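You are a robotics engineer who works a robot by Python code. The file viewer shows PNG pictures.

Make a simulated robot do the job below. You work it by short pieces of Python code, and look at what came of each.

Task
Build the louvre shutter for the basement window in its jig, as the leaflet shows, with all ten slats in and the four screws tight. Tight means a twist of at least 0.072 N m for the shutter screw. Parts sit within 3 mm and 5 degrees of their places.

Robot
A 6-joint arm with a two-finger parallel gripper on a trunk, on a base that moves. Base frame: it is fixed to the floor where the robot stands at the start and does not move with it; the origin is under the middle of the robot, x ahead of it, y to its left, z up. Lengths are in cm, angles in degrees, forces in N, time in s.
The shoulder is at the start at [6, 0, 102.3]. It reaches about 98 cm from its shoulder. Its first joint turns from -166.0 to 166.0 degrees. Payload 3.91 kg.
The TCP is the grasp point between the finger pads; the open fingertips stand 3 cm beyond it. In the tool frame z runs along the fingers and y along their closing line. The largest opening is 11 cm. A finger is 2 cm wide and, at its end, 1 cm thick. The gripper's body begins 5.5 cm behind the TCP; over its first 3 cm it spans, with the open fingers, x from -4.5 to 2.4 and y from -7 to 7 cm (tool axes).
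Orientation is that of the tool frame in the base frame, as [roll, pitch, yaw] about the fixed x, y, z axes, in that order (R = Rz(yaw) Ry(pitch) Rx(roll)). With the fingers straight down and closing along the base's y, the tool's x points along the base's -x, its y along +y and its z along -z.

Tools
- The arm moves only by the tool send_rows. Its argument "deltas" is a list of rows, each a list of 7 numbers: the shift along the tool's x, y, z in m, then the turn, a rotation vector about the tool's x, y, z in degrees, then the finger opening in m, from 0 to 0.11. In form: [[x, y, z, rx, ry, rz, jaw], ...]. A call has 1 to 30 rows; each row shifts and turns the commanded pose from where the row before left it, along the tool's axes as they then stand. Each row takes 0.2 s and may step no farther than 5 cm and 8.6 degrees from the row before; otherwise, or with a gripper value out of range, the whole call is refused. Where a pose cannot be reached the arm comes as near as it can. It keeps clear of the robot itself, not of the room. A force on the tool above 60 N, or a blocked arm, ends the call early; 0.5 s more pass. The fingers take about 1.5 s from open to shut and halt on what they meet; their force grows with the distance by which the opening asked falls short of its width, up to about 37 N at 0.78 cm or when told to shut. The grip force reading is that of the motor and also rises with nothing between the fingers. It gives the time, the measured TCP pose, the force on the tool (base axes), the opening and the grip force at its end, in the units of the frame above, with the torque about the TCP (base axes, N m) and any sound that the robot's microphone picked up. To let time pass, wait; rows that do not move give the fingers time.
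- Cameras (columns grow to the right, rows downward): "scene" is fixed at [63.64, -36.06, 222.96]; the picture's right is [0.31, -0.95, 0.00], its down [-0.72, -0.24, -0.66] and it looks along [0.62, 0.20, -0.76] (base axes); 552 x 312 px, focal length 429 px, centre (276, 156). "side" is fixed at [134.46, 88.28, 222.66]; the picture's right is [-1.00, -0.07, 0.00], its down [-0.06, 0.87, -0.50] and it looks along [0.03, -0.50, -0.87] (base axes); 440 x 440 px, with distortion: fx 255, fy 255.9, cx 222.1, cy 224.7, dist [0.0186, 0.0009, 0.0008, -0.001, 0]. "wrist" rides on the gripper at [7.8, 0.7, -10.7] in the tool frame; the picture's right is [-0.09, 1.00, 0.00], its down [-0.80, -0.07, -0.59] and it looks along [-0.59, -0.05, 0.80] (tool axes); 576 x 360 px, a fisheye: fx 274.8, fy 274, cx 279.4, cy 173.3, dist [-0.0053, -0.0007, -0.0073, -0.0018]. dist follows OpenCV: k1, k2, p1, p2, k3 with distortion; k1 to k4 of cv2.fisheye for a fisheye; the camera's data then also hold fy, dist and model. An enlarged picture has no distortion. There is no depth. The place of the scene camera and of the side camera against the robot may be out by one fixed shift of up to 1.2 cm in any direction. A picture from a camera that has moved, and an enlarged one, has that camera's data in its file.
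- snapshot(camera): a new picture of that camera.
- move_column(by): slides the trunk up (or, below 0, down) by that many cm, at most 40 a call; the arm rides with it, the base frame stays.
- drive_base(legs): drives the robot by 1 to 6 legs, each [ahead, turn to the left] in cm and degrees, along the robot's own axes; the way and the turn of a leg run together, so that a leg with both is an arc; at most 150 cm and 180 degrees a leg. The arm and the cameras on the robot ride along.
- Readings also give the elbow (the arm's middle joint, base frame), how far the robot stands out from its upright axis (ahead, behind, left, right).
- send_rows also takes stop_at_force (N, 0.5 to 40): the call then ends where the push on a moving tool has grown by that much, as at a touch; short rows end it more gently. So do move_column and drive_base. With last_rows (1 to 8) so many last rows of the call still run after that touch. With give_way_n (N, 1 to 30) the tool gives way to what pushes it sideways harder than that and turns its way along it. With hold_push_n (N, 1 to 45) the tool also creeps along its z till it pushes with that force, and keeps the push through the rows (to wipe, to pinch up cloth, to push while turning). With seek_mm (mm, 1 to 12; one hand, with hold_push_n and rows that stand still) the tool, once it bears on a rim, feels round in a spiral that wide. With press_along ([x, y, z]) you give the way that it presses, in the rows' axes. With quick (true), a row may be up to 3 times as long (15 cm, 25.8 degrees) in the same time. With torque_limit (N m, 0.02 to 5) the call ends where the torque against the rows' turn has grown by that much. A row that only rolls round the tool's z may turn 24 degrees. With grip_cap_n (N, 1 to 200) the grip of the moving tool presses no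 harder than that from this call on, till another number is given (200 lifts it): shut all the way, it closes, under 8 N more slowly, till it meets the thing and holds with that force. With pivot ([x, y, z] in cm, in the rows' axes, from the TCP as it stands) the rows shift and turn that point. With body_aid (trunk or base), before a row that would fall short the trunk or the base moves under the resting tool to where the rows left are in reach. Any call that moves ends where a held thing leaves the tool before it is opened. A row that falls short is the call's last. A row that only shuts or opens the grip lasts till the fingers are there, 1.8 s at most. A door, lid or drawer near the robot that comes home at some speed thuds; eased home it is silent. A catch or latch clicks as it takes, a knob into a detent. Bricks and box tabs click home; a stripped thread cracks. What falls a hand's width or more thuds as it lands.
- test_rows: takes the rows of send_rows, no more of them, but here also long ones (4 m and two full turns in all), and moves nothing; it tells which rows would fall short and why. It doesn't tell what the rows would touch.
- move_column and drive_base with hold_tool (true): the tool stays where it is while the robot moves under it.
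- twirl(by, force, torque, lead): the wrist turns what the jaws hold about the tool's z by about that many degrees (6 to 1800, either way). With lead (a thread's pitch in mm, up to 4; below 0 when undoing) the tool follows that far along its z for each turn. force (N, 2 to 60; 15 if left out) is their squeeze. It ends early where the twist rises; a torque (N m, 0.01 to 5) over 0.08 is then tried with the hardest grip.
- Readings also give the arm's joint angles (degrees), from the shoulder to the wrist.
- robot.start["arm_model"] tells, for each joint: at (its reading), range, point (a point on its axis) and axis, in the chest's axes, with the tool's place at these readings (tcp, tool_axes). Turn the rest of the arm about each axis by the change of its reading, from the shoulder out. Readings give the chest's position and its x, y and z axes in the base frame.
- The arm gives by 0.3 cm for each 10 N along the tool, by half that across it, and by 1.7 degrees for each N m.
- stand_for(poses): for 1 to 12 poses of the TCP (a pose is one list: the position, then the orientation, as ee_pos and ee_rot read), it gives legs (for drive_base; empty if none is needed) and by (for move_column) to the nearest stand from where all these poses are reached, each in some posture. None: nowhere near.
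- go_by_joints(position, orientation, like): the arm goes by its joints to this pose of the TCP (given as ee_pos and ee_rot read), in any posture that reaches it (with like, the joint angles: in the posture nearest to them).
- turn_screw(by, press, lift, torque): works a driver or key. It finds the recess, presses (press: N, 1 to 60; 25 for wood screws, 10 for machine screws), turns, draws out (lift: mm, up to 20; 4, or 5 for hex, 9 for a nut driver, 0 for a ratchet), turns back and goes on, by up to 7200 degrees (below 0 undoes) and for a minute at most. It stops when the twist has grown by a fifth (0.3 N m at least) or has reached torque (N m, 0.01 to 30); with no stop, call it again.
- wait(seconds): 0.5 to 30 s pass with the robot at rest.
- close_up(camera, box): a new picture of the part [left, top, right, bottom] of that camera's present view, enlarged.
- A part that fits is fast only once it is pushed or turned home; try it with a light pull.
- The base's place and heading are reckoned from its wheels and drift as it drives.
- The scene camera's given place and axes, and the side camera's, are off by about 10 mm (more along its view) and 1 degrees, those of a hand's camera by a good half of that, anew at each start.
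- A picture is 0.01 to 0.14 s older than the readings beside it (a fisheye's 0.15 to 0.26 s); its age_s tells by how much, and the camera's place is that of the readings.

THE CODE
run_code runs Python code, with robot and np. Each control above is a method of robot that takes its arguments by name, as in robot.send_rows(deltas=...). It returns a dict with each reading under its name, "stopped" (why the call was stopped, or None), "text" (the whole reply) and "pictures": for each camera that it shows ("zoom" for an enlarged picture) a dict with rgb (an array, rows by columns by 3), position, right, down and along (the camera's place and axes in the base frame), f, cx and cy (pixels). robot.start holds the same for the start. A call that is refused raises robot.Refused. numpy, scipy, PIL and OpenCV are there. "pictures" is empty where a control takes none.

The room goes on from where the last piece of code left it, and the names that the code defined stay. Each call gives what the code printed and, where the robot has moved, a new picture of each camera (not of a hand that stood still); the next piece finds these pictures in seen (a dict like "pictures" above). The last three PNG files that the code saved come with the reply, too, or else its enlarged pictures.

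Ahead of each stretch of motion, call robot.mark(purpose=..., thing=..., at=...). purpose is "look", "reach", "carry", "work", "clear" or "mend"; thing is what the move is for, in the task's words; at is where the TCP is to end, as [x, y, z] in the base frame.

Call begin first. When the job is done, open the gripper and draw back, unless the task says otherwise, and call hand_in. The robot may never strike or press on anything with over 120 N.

Request:
begin()

```text
The code runs in /workdir/runs/start0.
t: 0.0
ee_pos: [38.76, -29.34, 111.97]
ee_rot: [179.9, 0.0, -179.9]
contact_force: [0.0, 0.0, 0.6]
wrist_torque: [0.01, -0.02, -0.01]
finger_gap: 10.99
finger_force: 0.0
joint angles: [41.7, 5.9, 0.0, 104.3, 0.0, 69.8, -41.7]
elbow: [11.84, -5.18, 141.73]
trunk travel left (down, up): [-44.8, 16.2]
robot x, y, heading: [0.42, -0.27, 0.1]
stands out: [44.3, 26.0, 26.3, 36.2]
chest position: [0.14, -0.04, 102.33]
chest axes: [[1.0, 0.0, -0.0001], [0.0, 1.0, 0.0], [0.0001, 0.0, 1.0]]
at 0 s; pictures: scene, wrist, side
```

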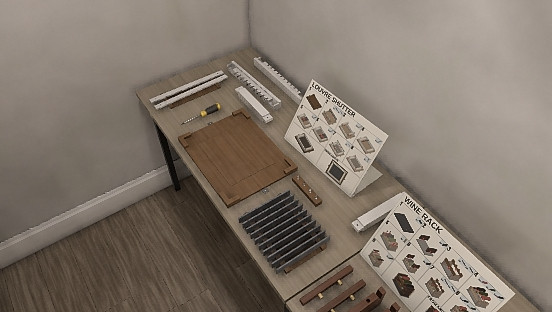

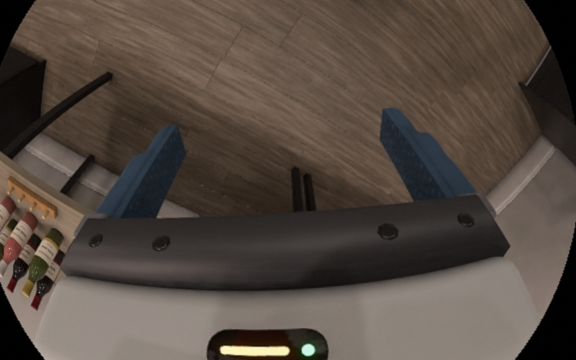

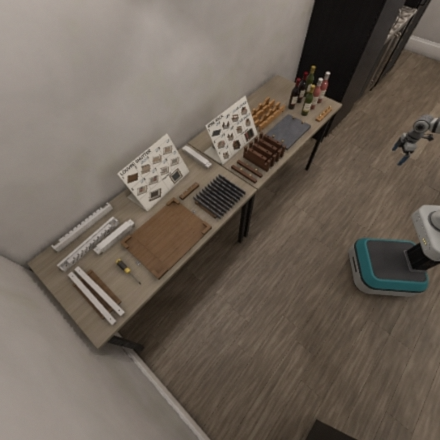

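```python
print(robot.start.keys())
print(robot.start['arm_model'])
from PIL import Image
def save(p,name,scale=1):
    im=Image.fromarray(np.asarray(p['rgb']).astype(np.uint8))
    if scale!=1: im=im.resize((int(im.width*scale),int(im.height*scale)),Image.LANCZOS)
    im.save(name)
r=robot.close_up(camera='scene',box=[280,75,395,200]); print(r['text']); print({k:(v if k!='rgb' else v.shape) for k,v in r['pictures']['zoom'].items()})
save(r['pictures']['zoom'],'a.png')
r=robot.close_up(camera='side',box=[112,128,196,212]); save(r['pictures']['zoom'],'b.png');print(r['pictures']['zoom']['rgb'].shape)
```

```text
dict_keys(['stopped', 'text', 't', 'ee_pos', 'ee_rot', 'contact_force', 'wrist_torque', 'finger_gap', 'finger_force', 'joint angles', 'elbow', 'trunk travel left (down, up)', 'robot x, y, heading', 'stands out', 'chest position', 'chest axes', 'pictures', 'arm_model'])
{'at': [41.74, 5.91, 0.0, 104.31, 0.0, 69.78, -41.74], 'range': [[-164.0, 164.0], [-84.0, 118.0], [0.0, 0.0], [2.0, 147.0], [-164.0, 164.0], [-115.0, 115.0], [-172.0, 172.0]], 'point': [[6.0, 0.0, -15.98], [5.99, 0.0, 0.02], [6.92, -0.82, 11.95], [11.87, -5.24, 39.41], [21.14, -13.51, 38.87], [38.75, -29.23, 30.17], [38.75, -29.23, 23.17]], 'axis': [[0.0001, 0.0, -1.0], [0.6658, 0.7462, 0.0], [0.0, 0.0, 0.0], [0.6658, 0.7462, 0.0], [0.7002, -0.6247, -0.3456], [0.6658, 0.7462, 0.0], [0.0001, -0.0001, -1.0]], 'slides': [False, False, False, False, False, False, False], 'tcp': [38.75, -29.23, 9.67], 'tool_axes': [[-1.0, 0.0, -0.0001], [0.0, 1.0, -0.0001], [0.0001, -0.0001, -1.0]]}
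2.50 times; it has an f, cx and cy of its own
{'position': array([ 63.64, -36.06, 222.96]), 'right': array([ 0.3117, -0.9502,  0.    ]), 'down': array([-0.7179, -0.2355, -0.6551]), 'along': array([ 0.6225,  0.2042, -0.7555]), 'f': 1069.8, 'cx': 122.5, 'cy': 202.2, 'age_s': 0.017, 'rgb': (312, 552, 3)}
(440, 440, 3)
at 0 s; pictures: a.png, b.png
```

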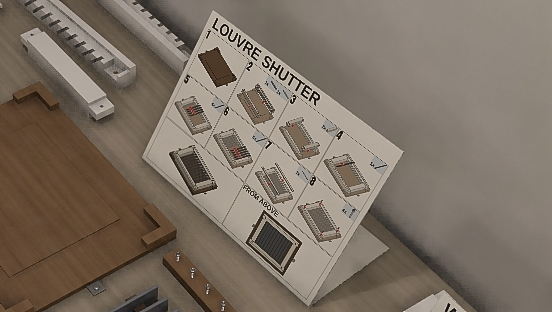

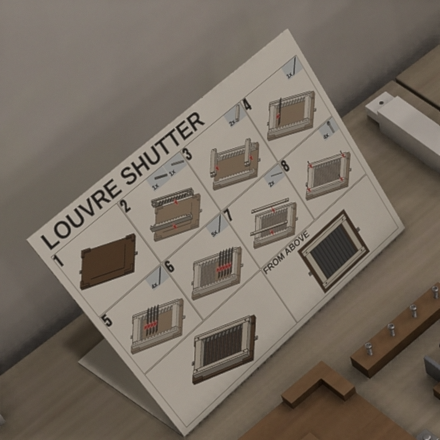

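```python
import cv2
def zoom(cam,box):
    return robot.close_up(camera=cam,box=list(box))['pictures']['zoom']
def ray(p,u,v):
    d=np.array(p['along'])+np.array(p['right'])*(u-p['cx'])/p['f']+np.array(p['down'])*(v-p['cy'])/p.get('fy',p['f'])
    return d/np.linalg.norm(d)
def hit(p,u,v,z):
    d=ray(p,u,v); o=np.array(p['position']); return o+d*(z-o[2])/d[2]
def proj(p,X):
    d=np.asarray(X,float)-np.array(p['position'])
    zz=d@np.array(p['along'])
    return np.stack([p['cx']+p['f']*(d@np.array(p['right']))/zz,p['cy']+p.get('fy',p['f'])*(d@np.array(p['down']))/zz],-1)
z1=zoom('scene',[290,85,382,137]); save(z1,'a.png',2)
z2=zoom('scene',[290,125,382,177]); save(z2,'b.png',2)
z3=zoom('side',[118,135,191,208]); save(z3,'c.png',2.5)
print({k:(v if k!='rgb' else v.shape) for k,v in z3.items()})
```

```text
{'position': array([134.46,  88.28, 222.66]), 'right': array([-0.9978, -0.0663,  0.    ]), 'down': array([-0.0576,  0.866 , -0.4968]), 'along': array([ 0.0329, -0.4957, -0.8679]), 'f': 1542.9, 'cx': 627.2, 'cy': 540.2, 'age_s': 0.041, 'rgb': (440, 440, 3)}
at 0 s; pictures: a.png, b.png, c.png
```

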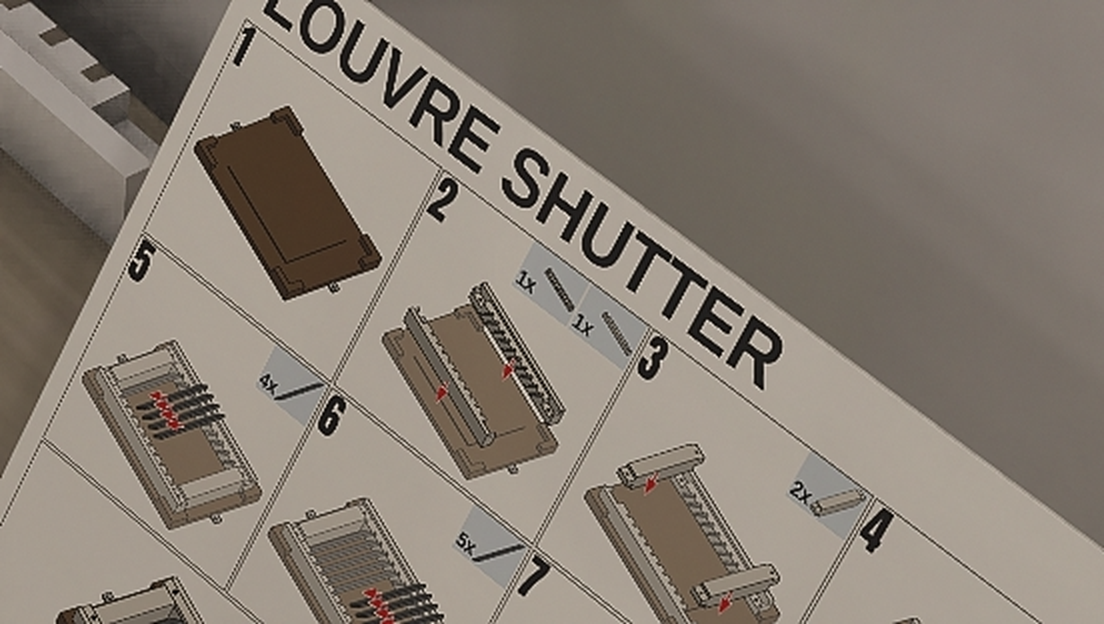

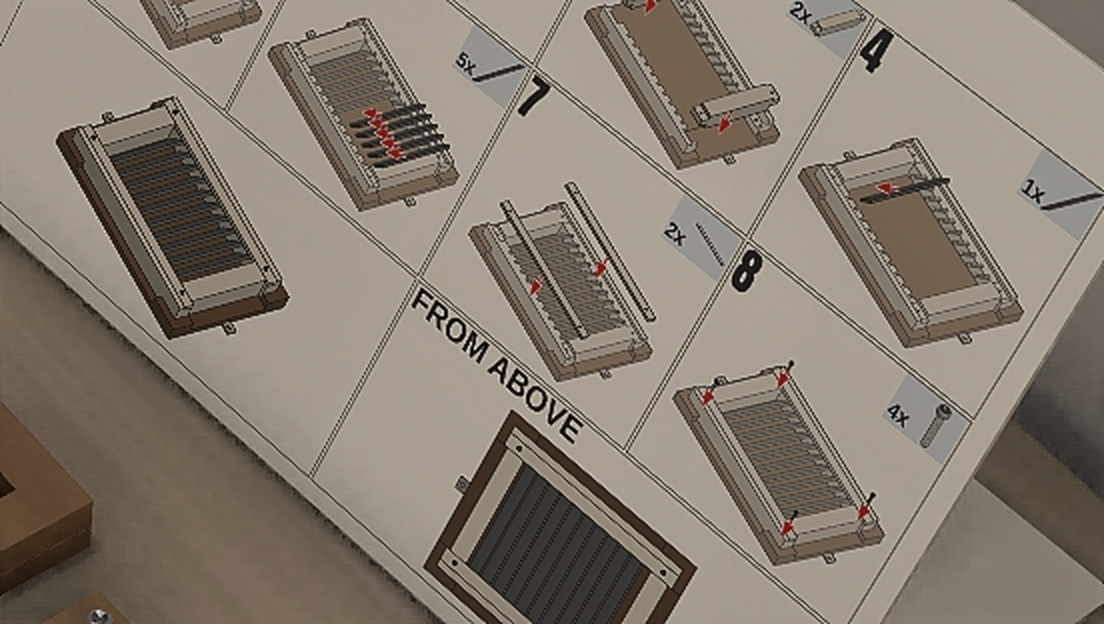

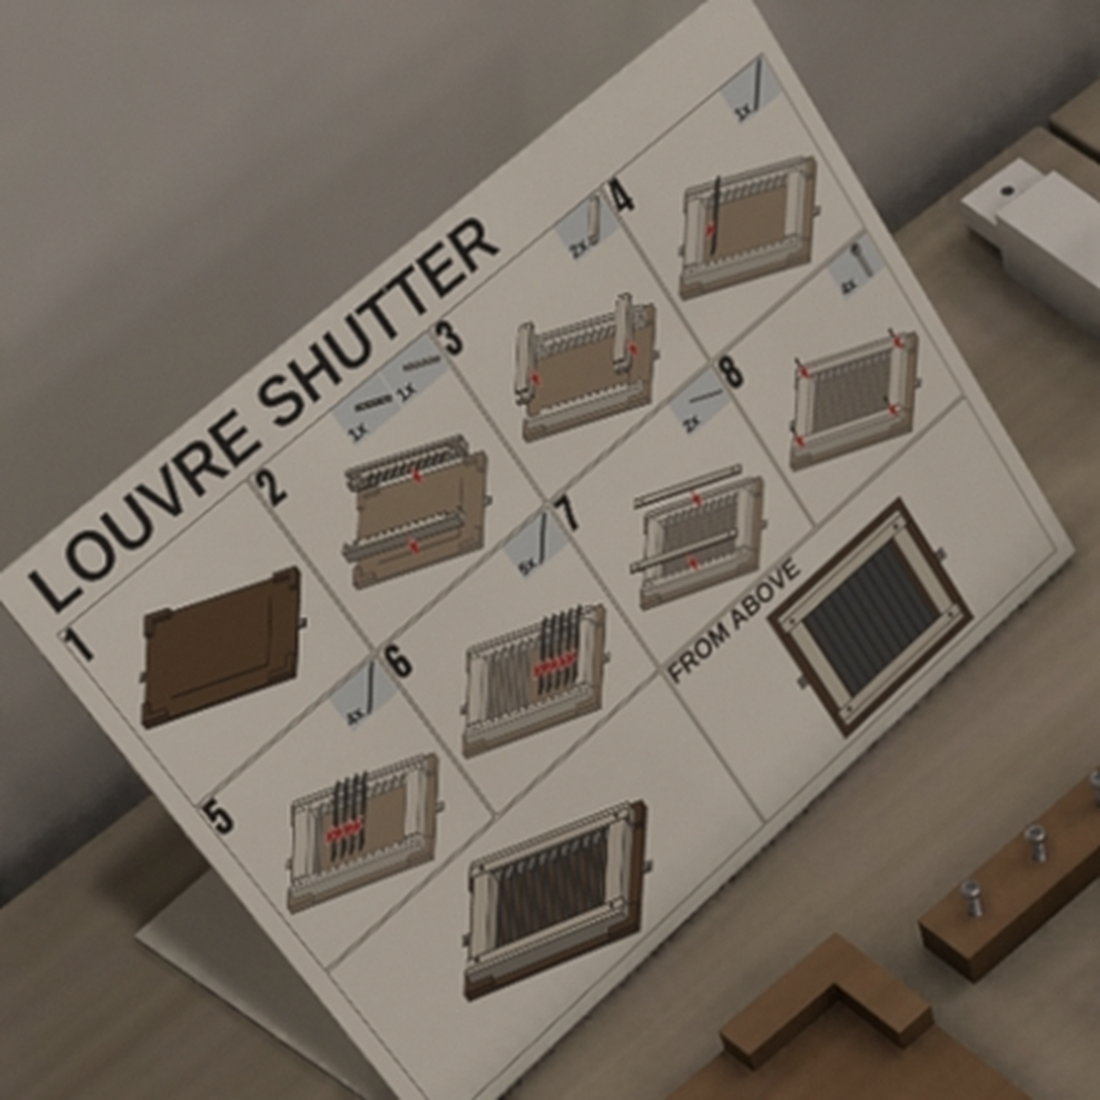

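```python
def tiles(cam,x0,y0,x1,y1):
    w,h=(92,52) if cam=='scene' else (73,73)
    out=[]
    for y in np.arange(y0,y1,h-6):
        for x in np.arange(x0,x1,w-6):
            W,H=(552,312) if cam=='scene' else (440,440)
            xx=min(x,W-w); yy=min(y,H-h)
            out.append(zoom(cam,[float(xx),float(yy),float(xx+w),float(yy+h)]))
    return out
def render(ts,P):
    # P: HxWx3 world points
    acc=np.zeros(P.shape[:2]+(3,));wt=np.zeros(P.shape[:2])
    for t in ts:
        uv=proj(t,P).astype(np.float32); H,W=t['rgb'].shape[:2]
        u=uv[...,0]-0.5*0;v=uv[...,1]
        w=np.clip(np.minimum(np.minimum(u-1,W-2-u),np.minimum(v-1,H-2-v)),0,15)
        if w.max()<=0: continue
        im=cv2.remap(t['rgb'].astype(np.float32),u,v,cv2.INTER_CUBIC)
        acc+=im*w[...,None];wt+=w
    return np.clip(acc/np.maximum(wt,1e-6)[...,None],0,255).astype(np.uint8)
sc=robot.start['pictures']['scene']; sd=robot.start['pictures']['side']
TS=tiles('scene',280,75,395,200)
# leaflet corners in scene px
cs=np.array([[311.5,79.5],[388,136],[351,197],[283.5,138]])
Hm=cv2.getPerspectiveTransform(np.float32([[0,0],[1800,0],[1800,1300],[0,1300]]),np.float32(cs))
gx,gy=np.meshgrid(np.arange(1800),np.arange(1300))
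uv=cv2.perspectiveTransform(np.stack([gx,gy],-1).astype(np.float32),Hm)
P=np.array(sc['position'])+100*(np.array(sc['along'])+np.array(sc['right'])*((uv[...,:1]-sc['cx'])/sc['f'])+np.array(sc['down'])*((uv[...,1:]-sc['cy'])/sc['f']))
L=render(TS,P)
L=np.clip(L.astype(float)*1.4,0,255).astype(np.uint8)
Image.fromarray(L[100:900,:950]).resize((1425,1200),Image.LANCZOS).save('a.png')
Image.fromarray(L[100:900,850:]).resize((1425,1200),Image.LANCZOS).save('b.png')
Image.fromarray(L[800:,:]).save('c.png')
```

```text
at 0 s; pictures: a.png, b.png, c.png
```

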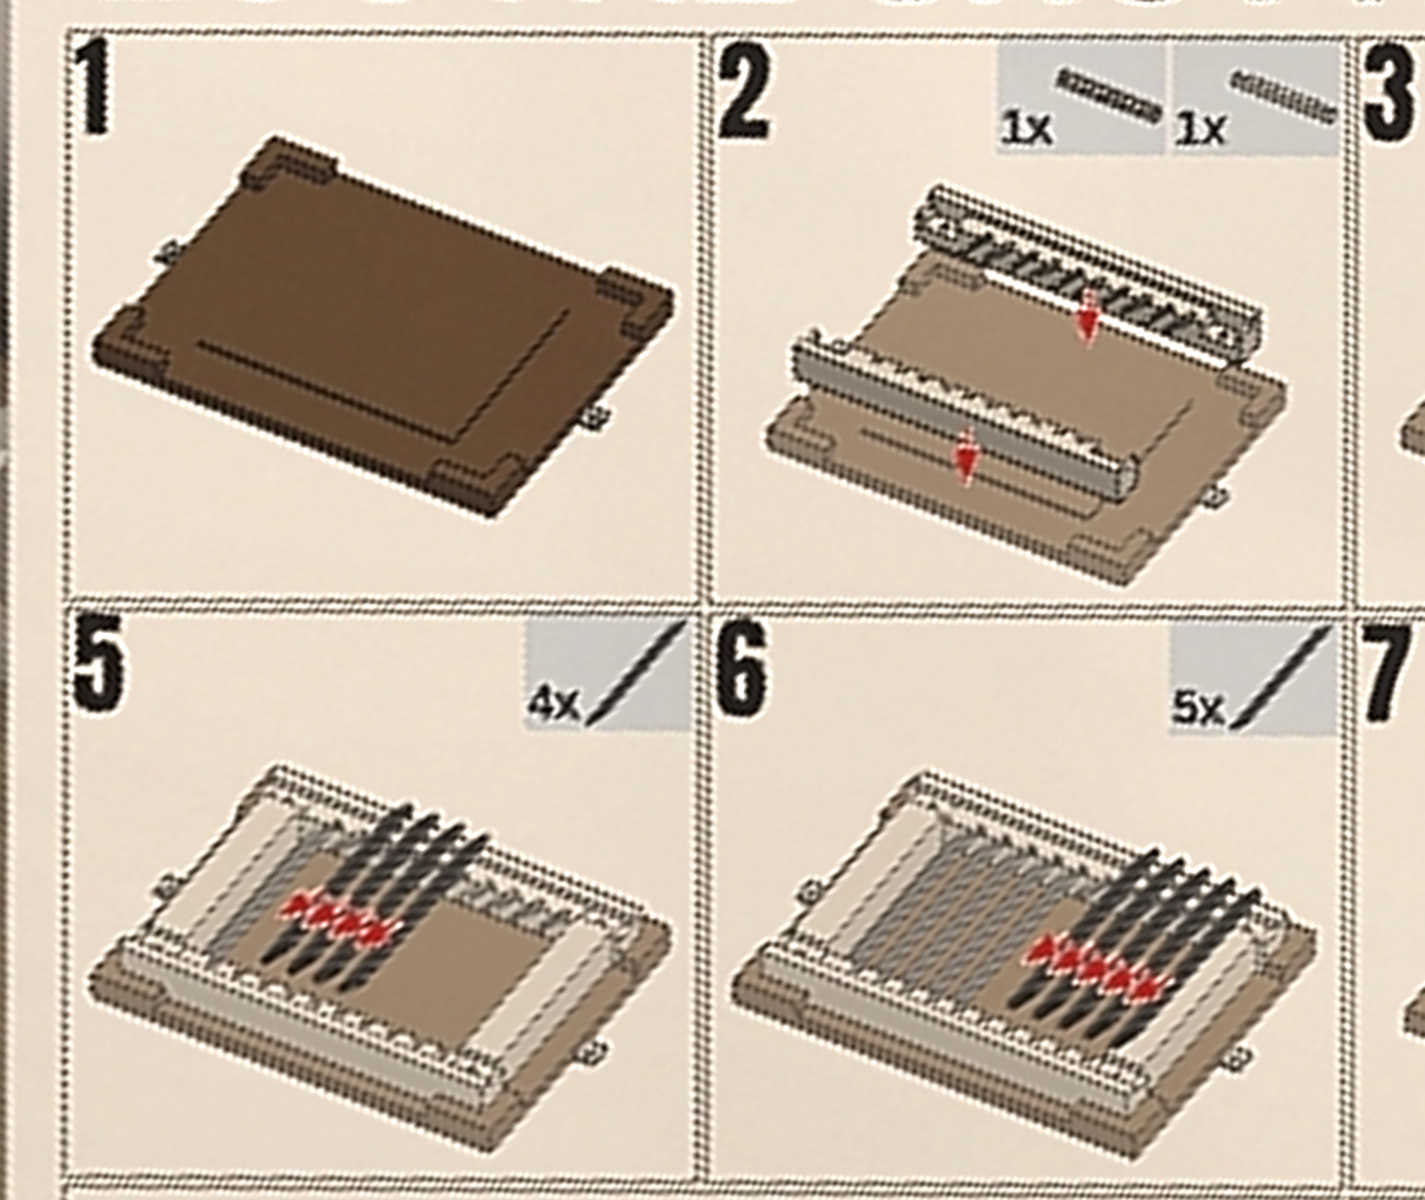

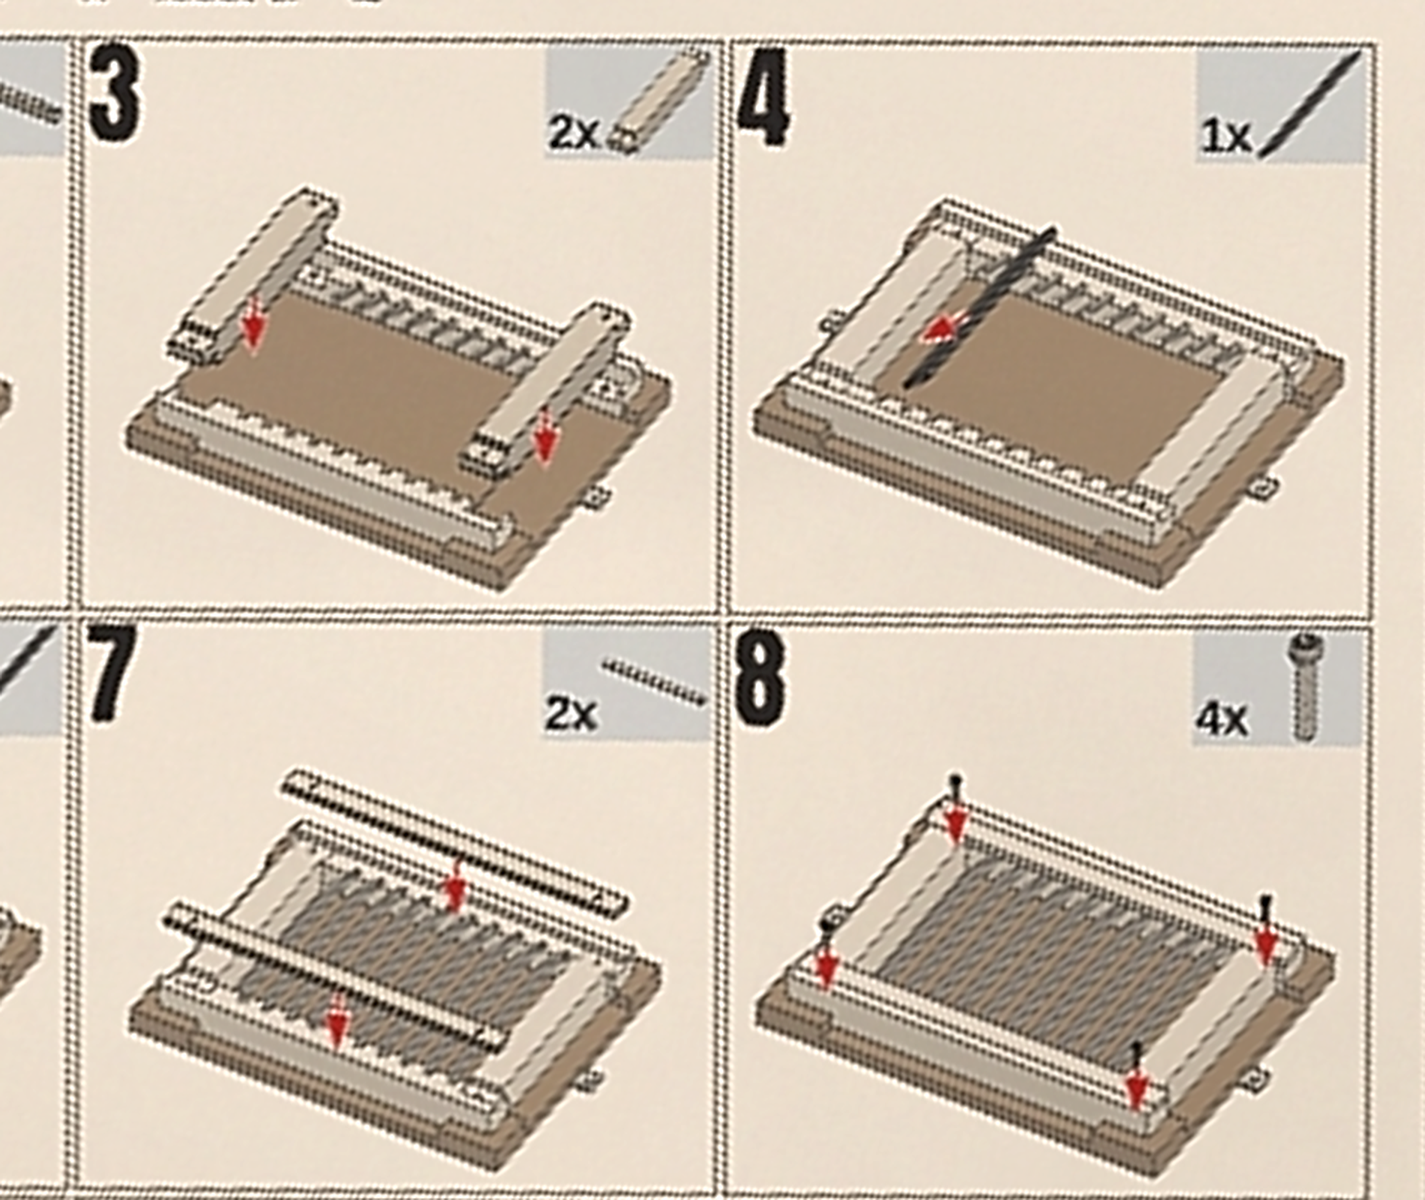

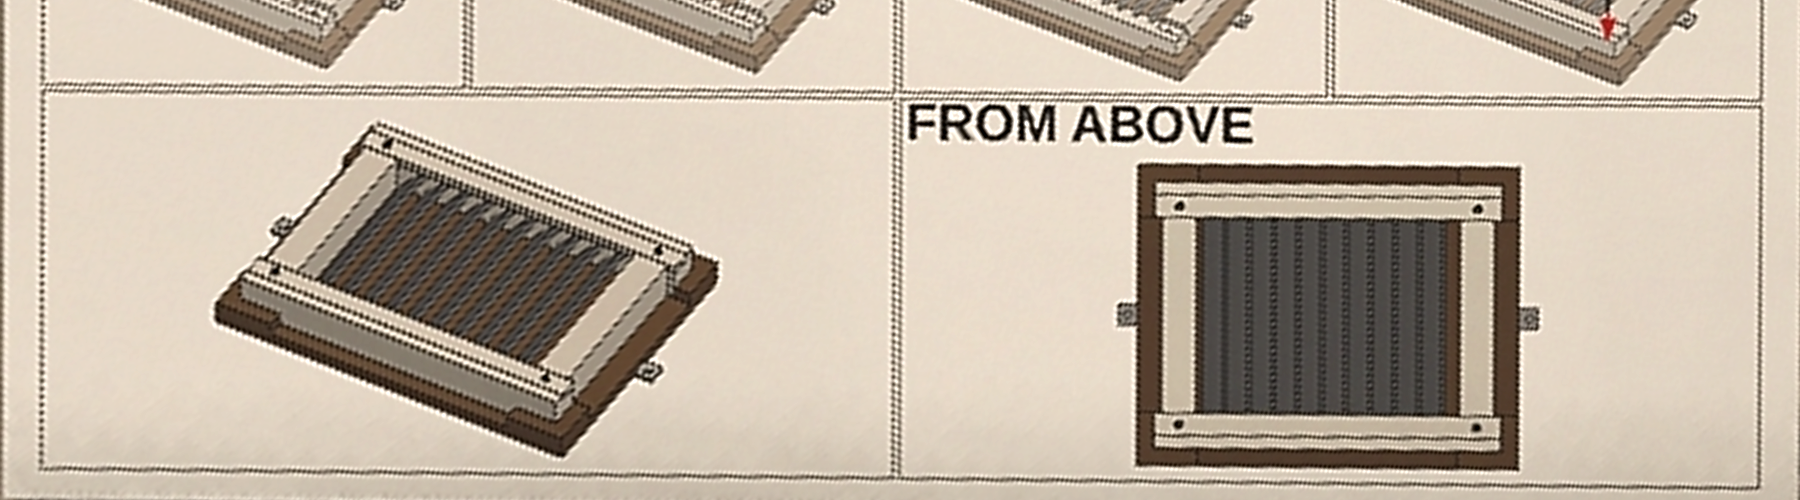

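```python
z1=zoom('scene',[220,55,312,107]); save(z1,'a.png',2.5)
z2=zoom('scene',[144,64,236,116]); save(z2,'b.png',2.5)
z3=zoom('scene',[220,82,312,134]); save(z3,'c.png',2.5)
```

```text
at 0 s; pictures: a.png, b.png, c.png
```

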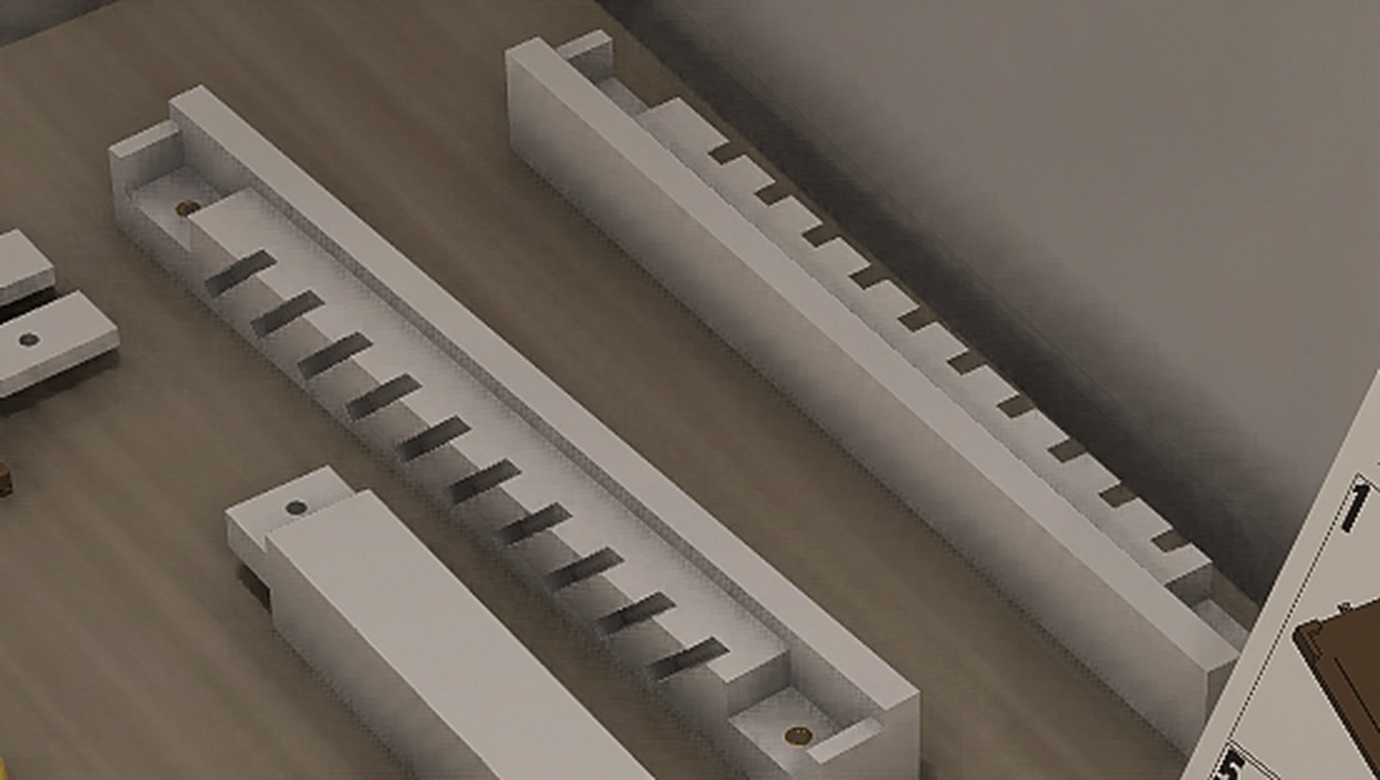

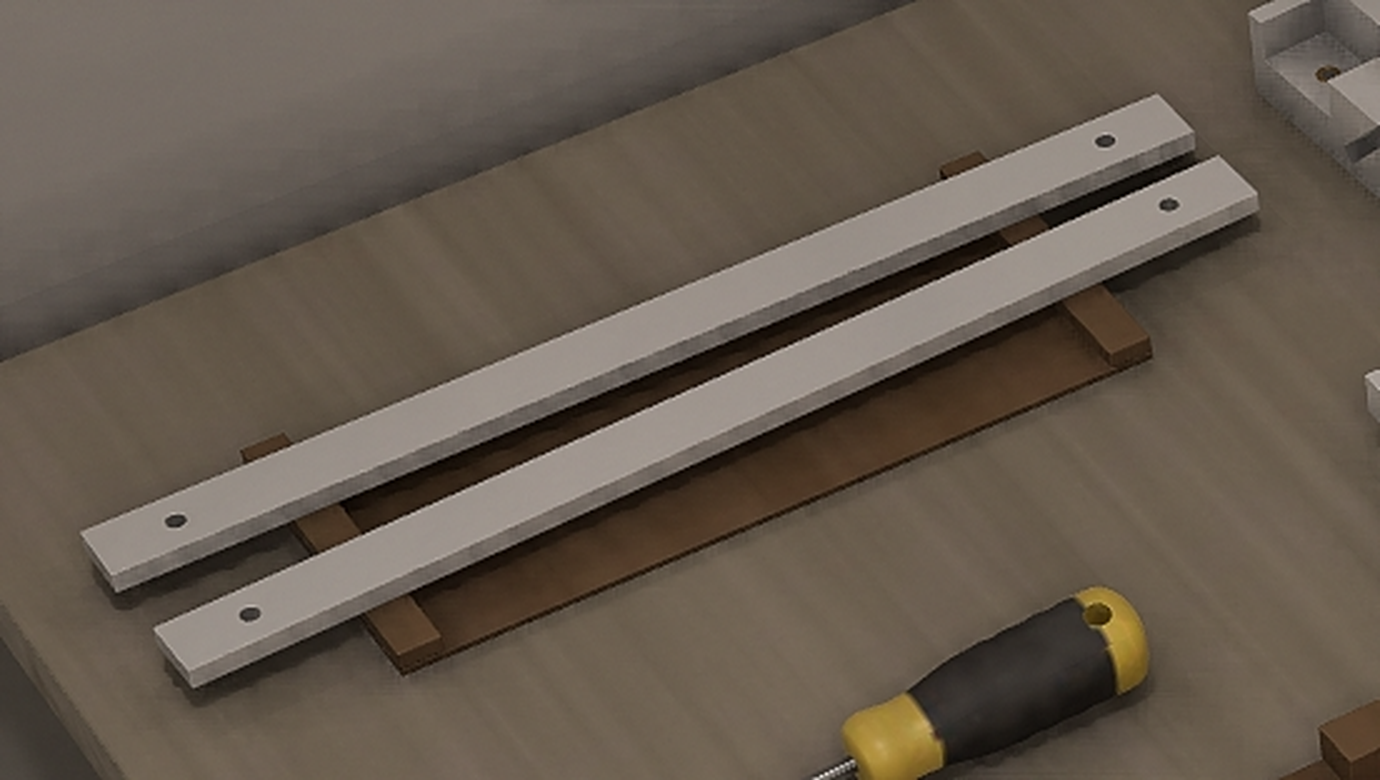

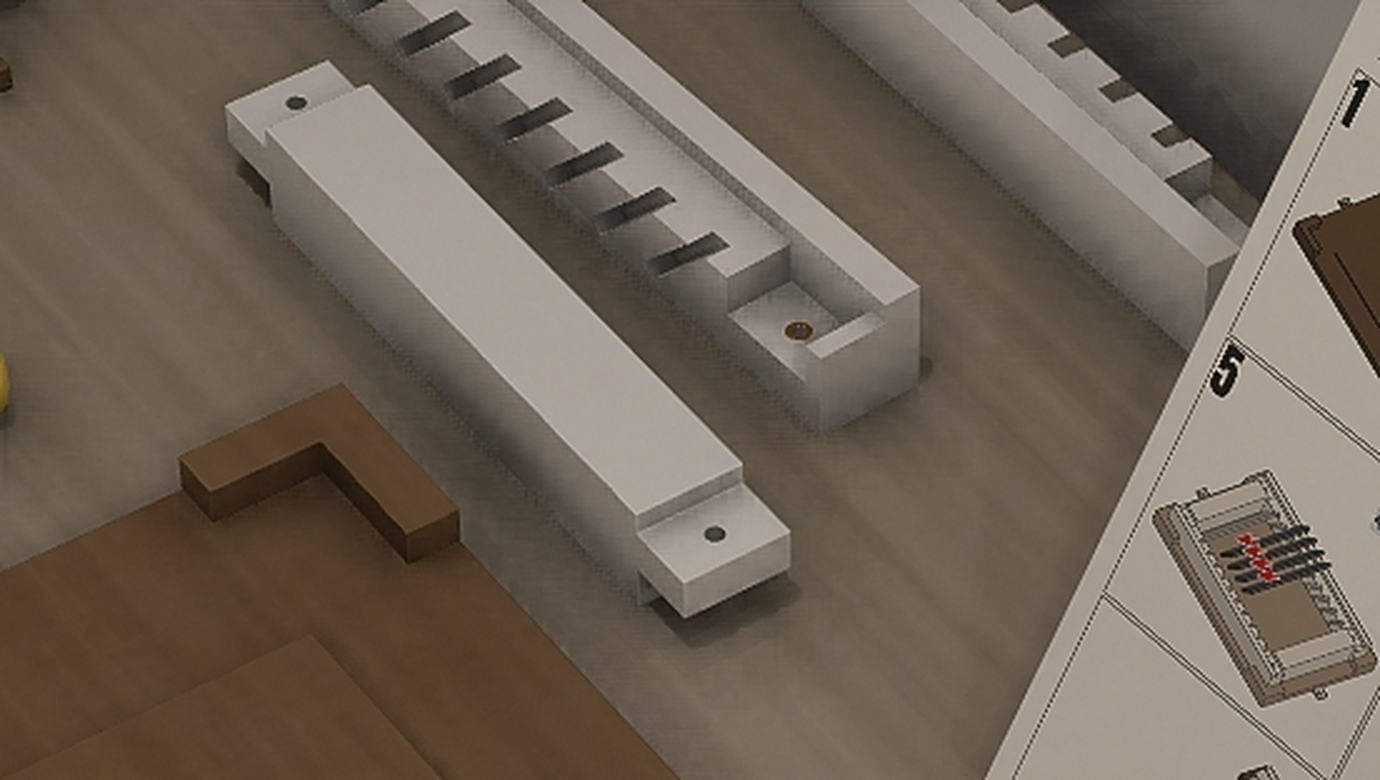

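```python
z1=zoom('side',[47,198,120,271]); save(z1,'a.png',2.5)
z2=zoom('side',[62,256,135,329]); save(z2,'b.png',2.5)
z3=zoom('side',[177,160,250,233]); save(z3,'c.png',2.5)
```

```text
at 0 s; pictures: a.png, b.png, c.png
```

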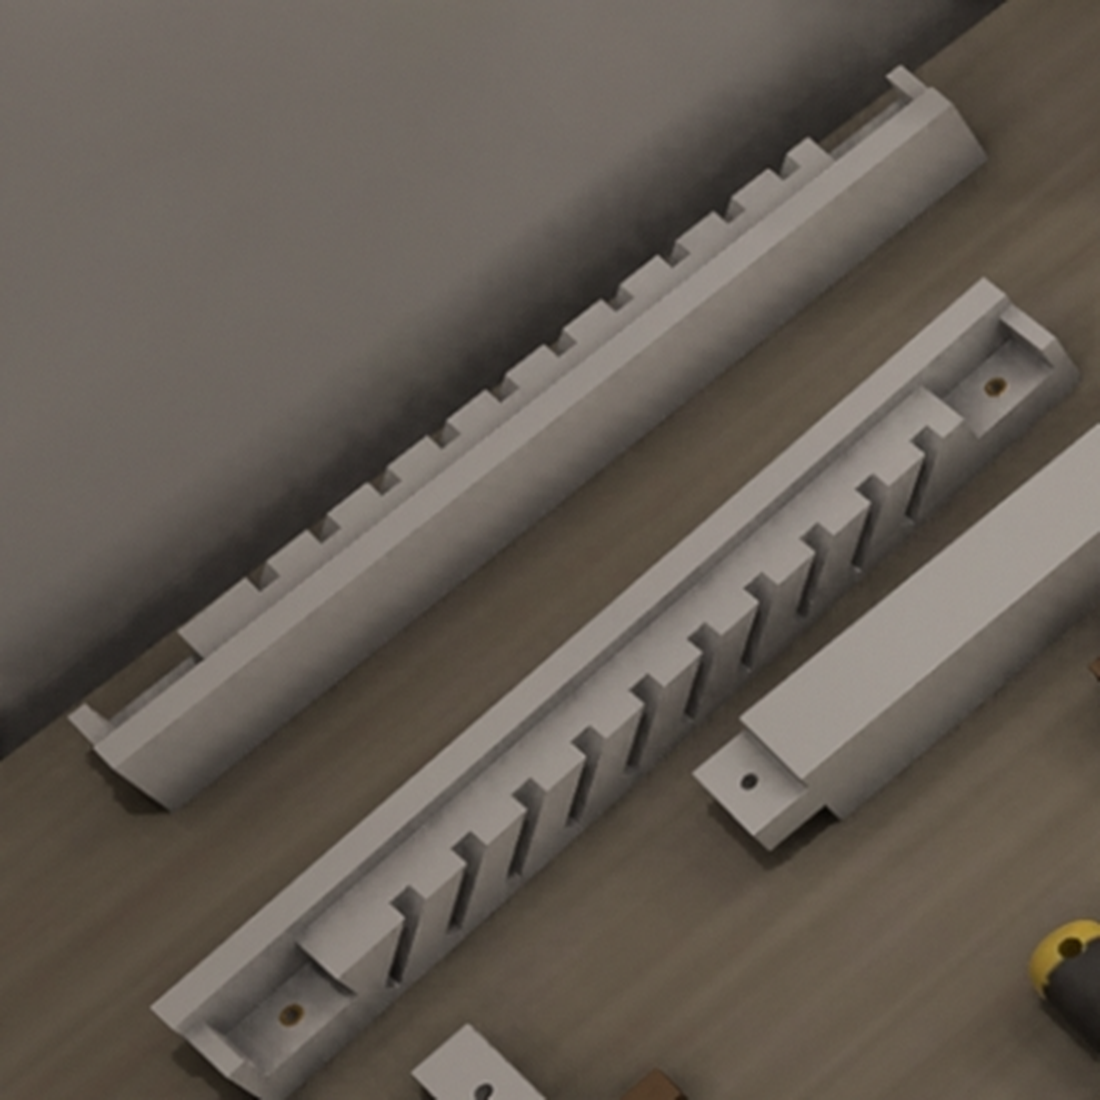

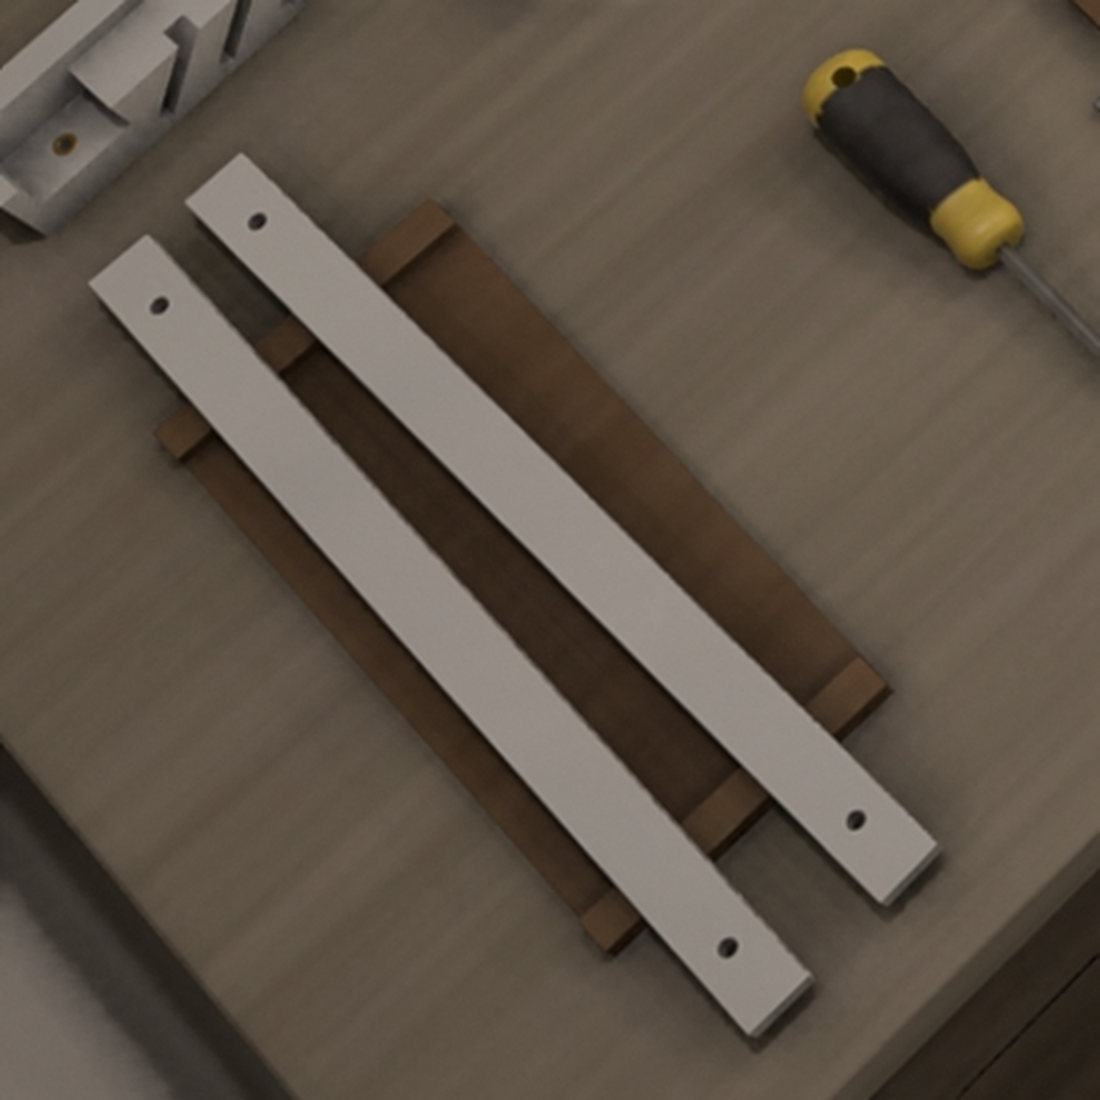

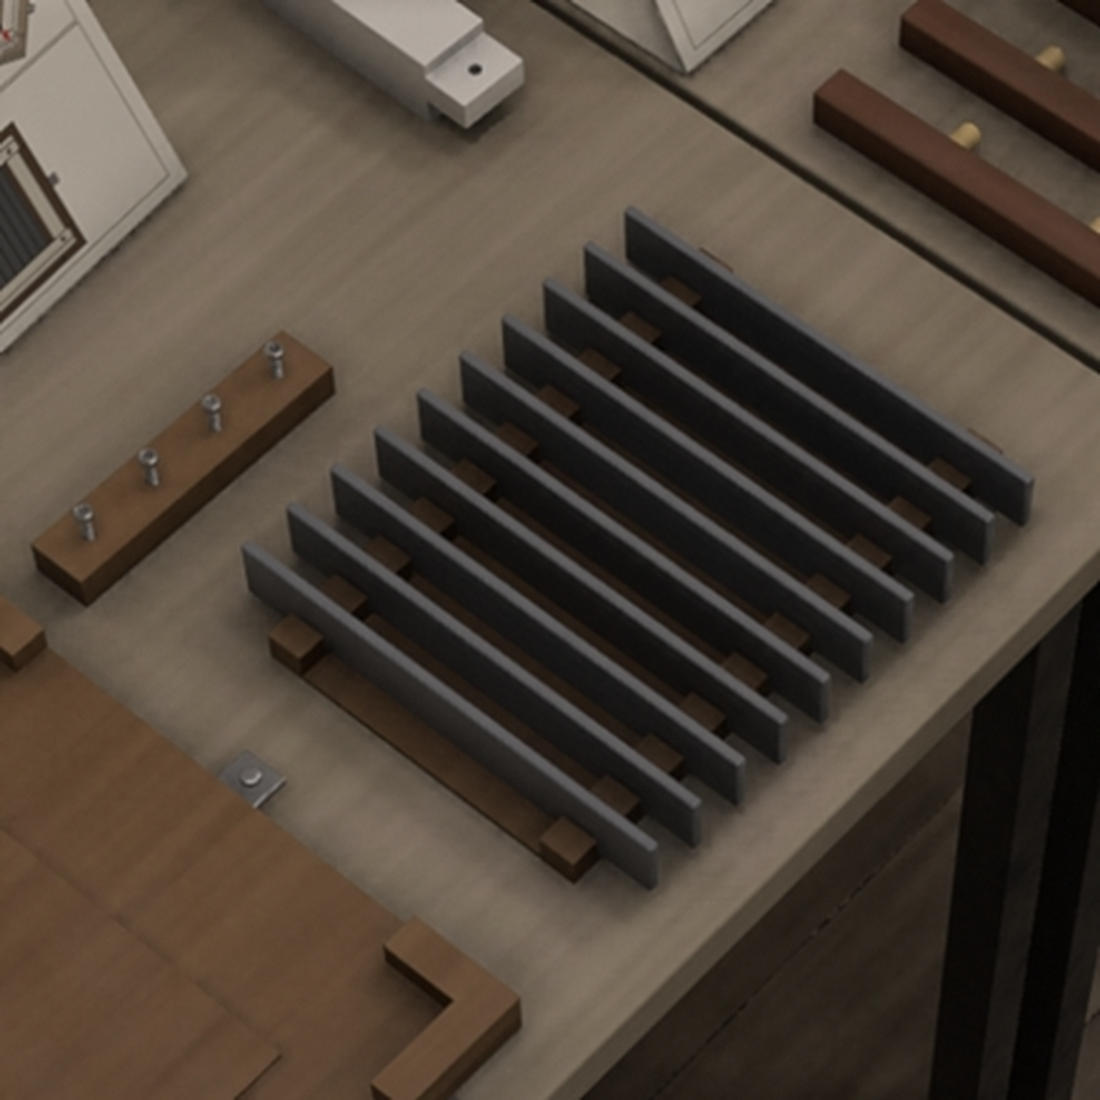

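```python
z1=zoom('scene',[160,92,252,144]); save(z1,'a.png',2.5)
z2=zoom('scene',[255,165,347,217]); save(z2,'b.png',2.5)
z3=zoom('scene',[250,225,342,277]); save(z3,'c.png',2.5)
```

```text
at 0 s; pictures: a.png, b.png, c.png
```

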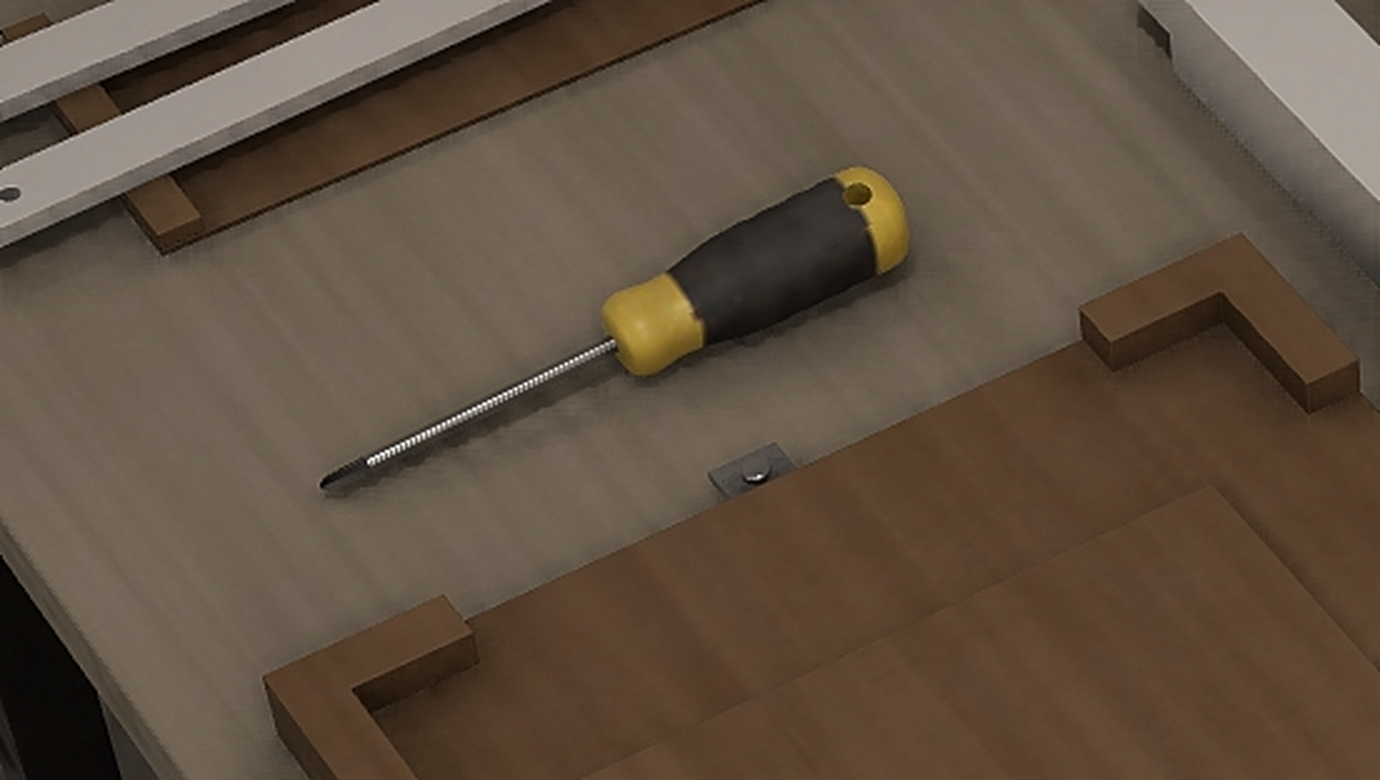

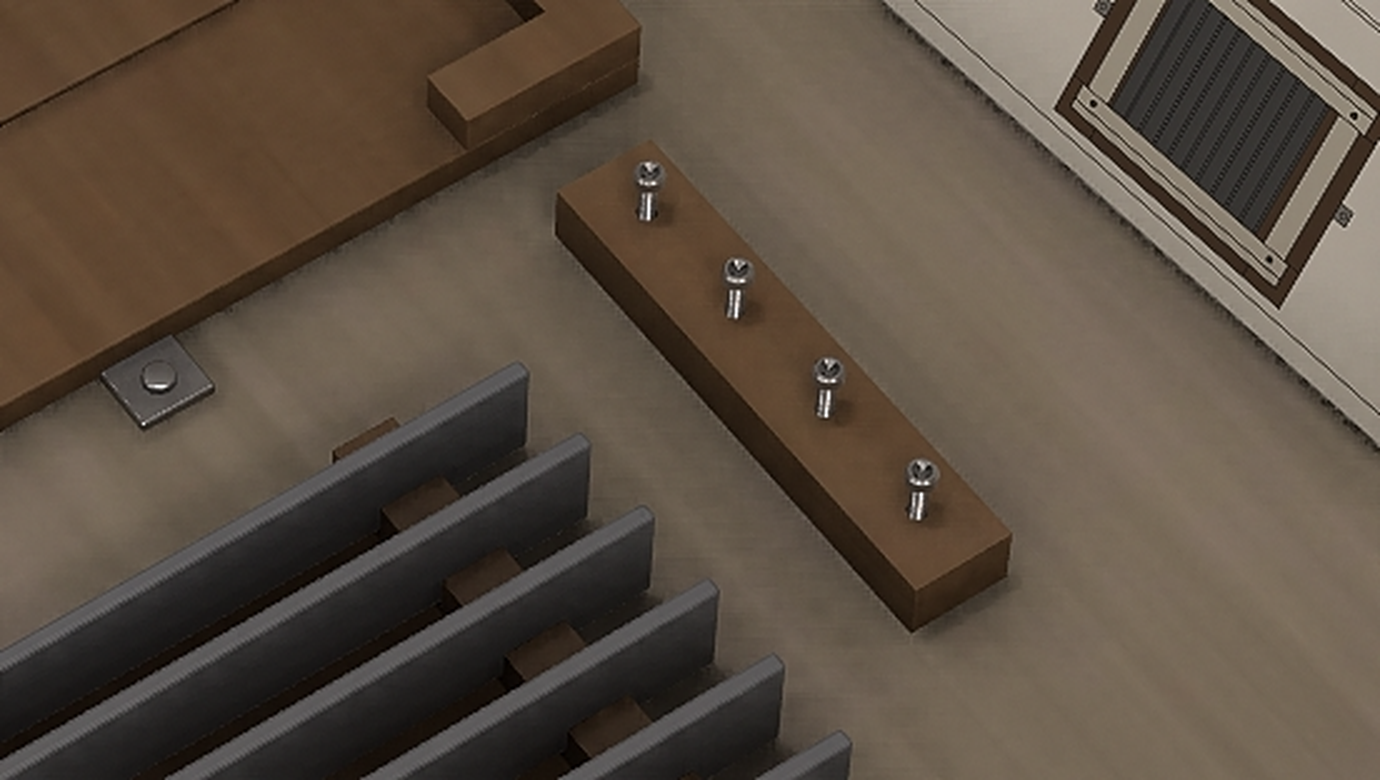

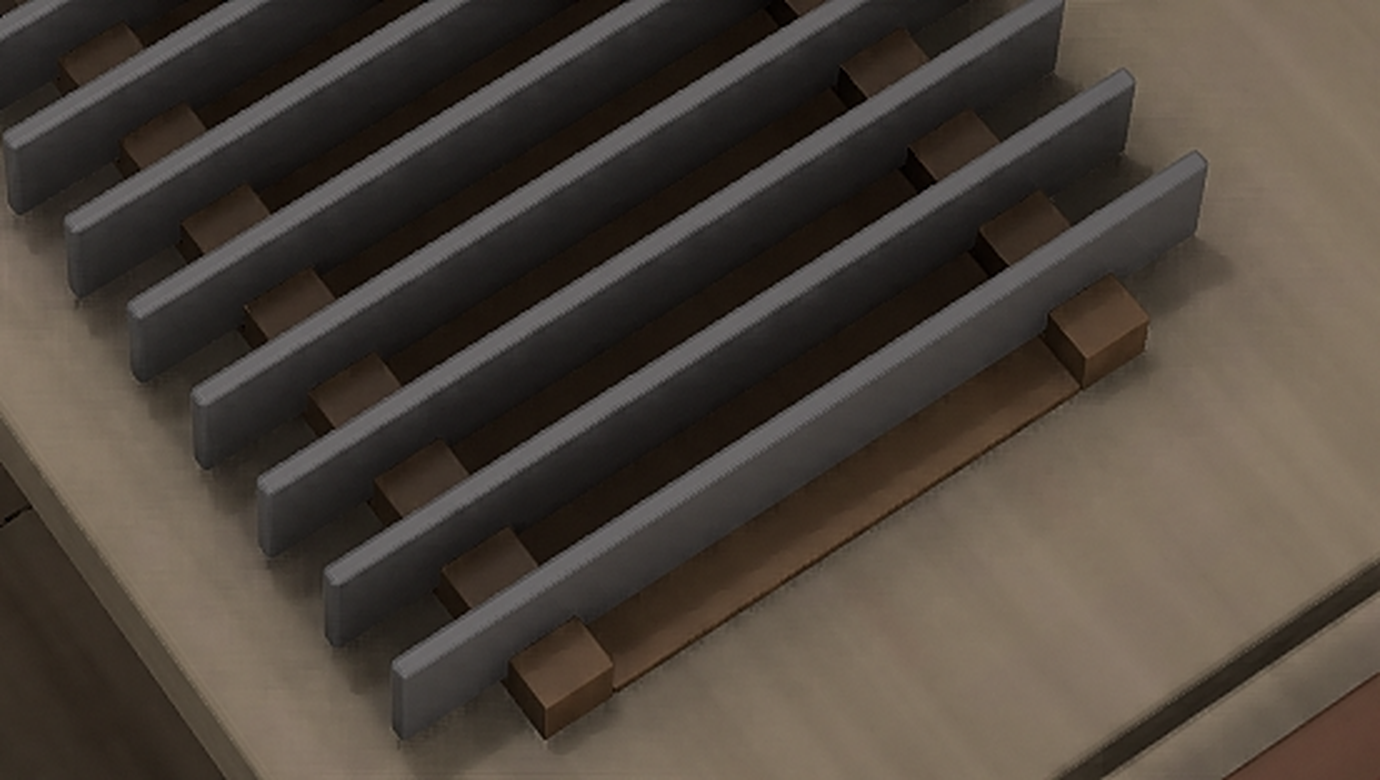

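```python
ZC={}
def Z(cam,box):
    k=(cam,tuple(box))
    if k not in ZC: ZC[k]=zoom(cam,box)
    return ZC[k]
def tri(rays):
    A=np.zeros((3,3));b=np.zeros(3)
    for o,d in rays:
        M=np.eye(3)-np.outer(d,d);A+=M;b+=M@o
    X=np.linalg.solve(A,b)
    return X,[np.linalg.norm(np.cross(X-o,d)) for o,d in rays]
def R(cam,box,u,v,s=2.5):
    p=Z(cam,box); return np.array(p['position']),ray(p,u/s,v/s)
A=[220,55,312,107];A2=[47,198,120,271];B=[144,64,236,116];B2=[62,256,135,329];C=[255,165,347,217];C2=[177,160,250,233]
corr={'insL':((A,188,208),(A2,291,1016)),'insR':((A,798,736),(A2,995,386)),'rail1L':((A,297,508),(A2,749,781)),
's1n':((B,175,521),(B2,728,947)),'s1f':((B,1105,141),(B2,159,305)),'s2n':((B,249,614),(B2,856,820)),'s2f':((B,1168,204),(B2,257,221)),
'sc1':((C,649,172),(C2,82,513)),'sc2':((C,738,268),(C2,148,458)),'sc3':((C,828,368),(C2,210,403)),'sc4':((C,922,470),(C2,273,350)),'bolt':((C,158,375),(C2,251,776))}
for k,(a,b) in corr.items():
    X,e=tri([R('scene',*a),R('side',*b)]);print(k,X.round(2),np.round(e,2))
TS0=tiles('scene',130,40,430,312)
TD0=tiles('side',20,120,290,355)
print(len(TS0),len(TD0))
```

```text
insL [226.73  41.47  84.55] [0.56 0.56]
insR [207.6   12.87  84.78] [0.48 0.48]
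rail1L [211.63  31.43  85.97] [0.52 0.52]
s1n [193.66  68.15  84.55] [0.61 0.61]
s1f [220.96  47.35  84.52] [0.55 0.55]
s2n [190.41  63.75  84.58] [0.61 0.61]
s2f [218.42  43.94  84.58] [0.56 0.56]
sc1 [167.62 -11.05  86.86] [0.51 0.51]
sc2 [165.15 -14.19  86.93] [0.54 0.54]
sc3 [162.76 -17.35  86.96] [0.48 0.48]
sc4 [160.33 -20.51  86.99] [0.5 0.5]
bolt [1.5917e+02 1.0000e-01 8.3830e+01] [0.57 0.57]
24 20
at 0 s; pictures: 069_zoom.png, 070_zoom.png, 071_zoom.png
```

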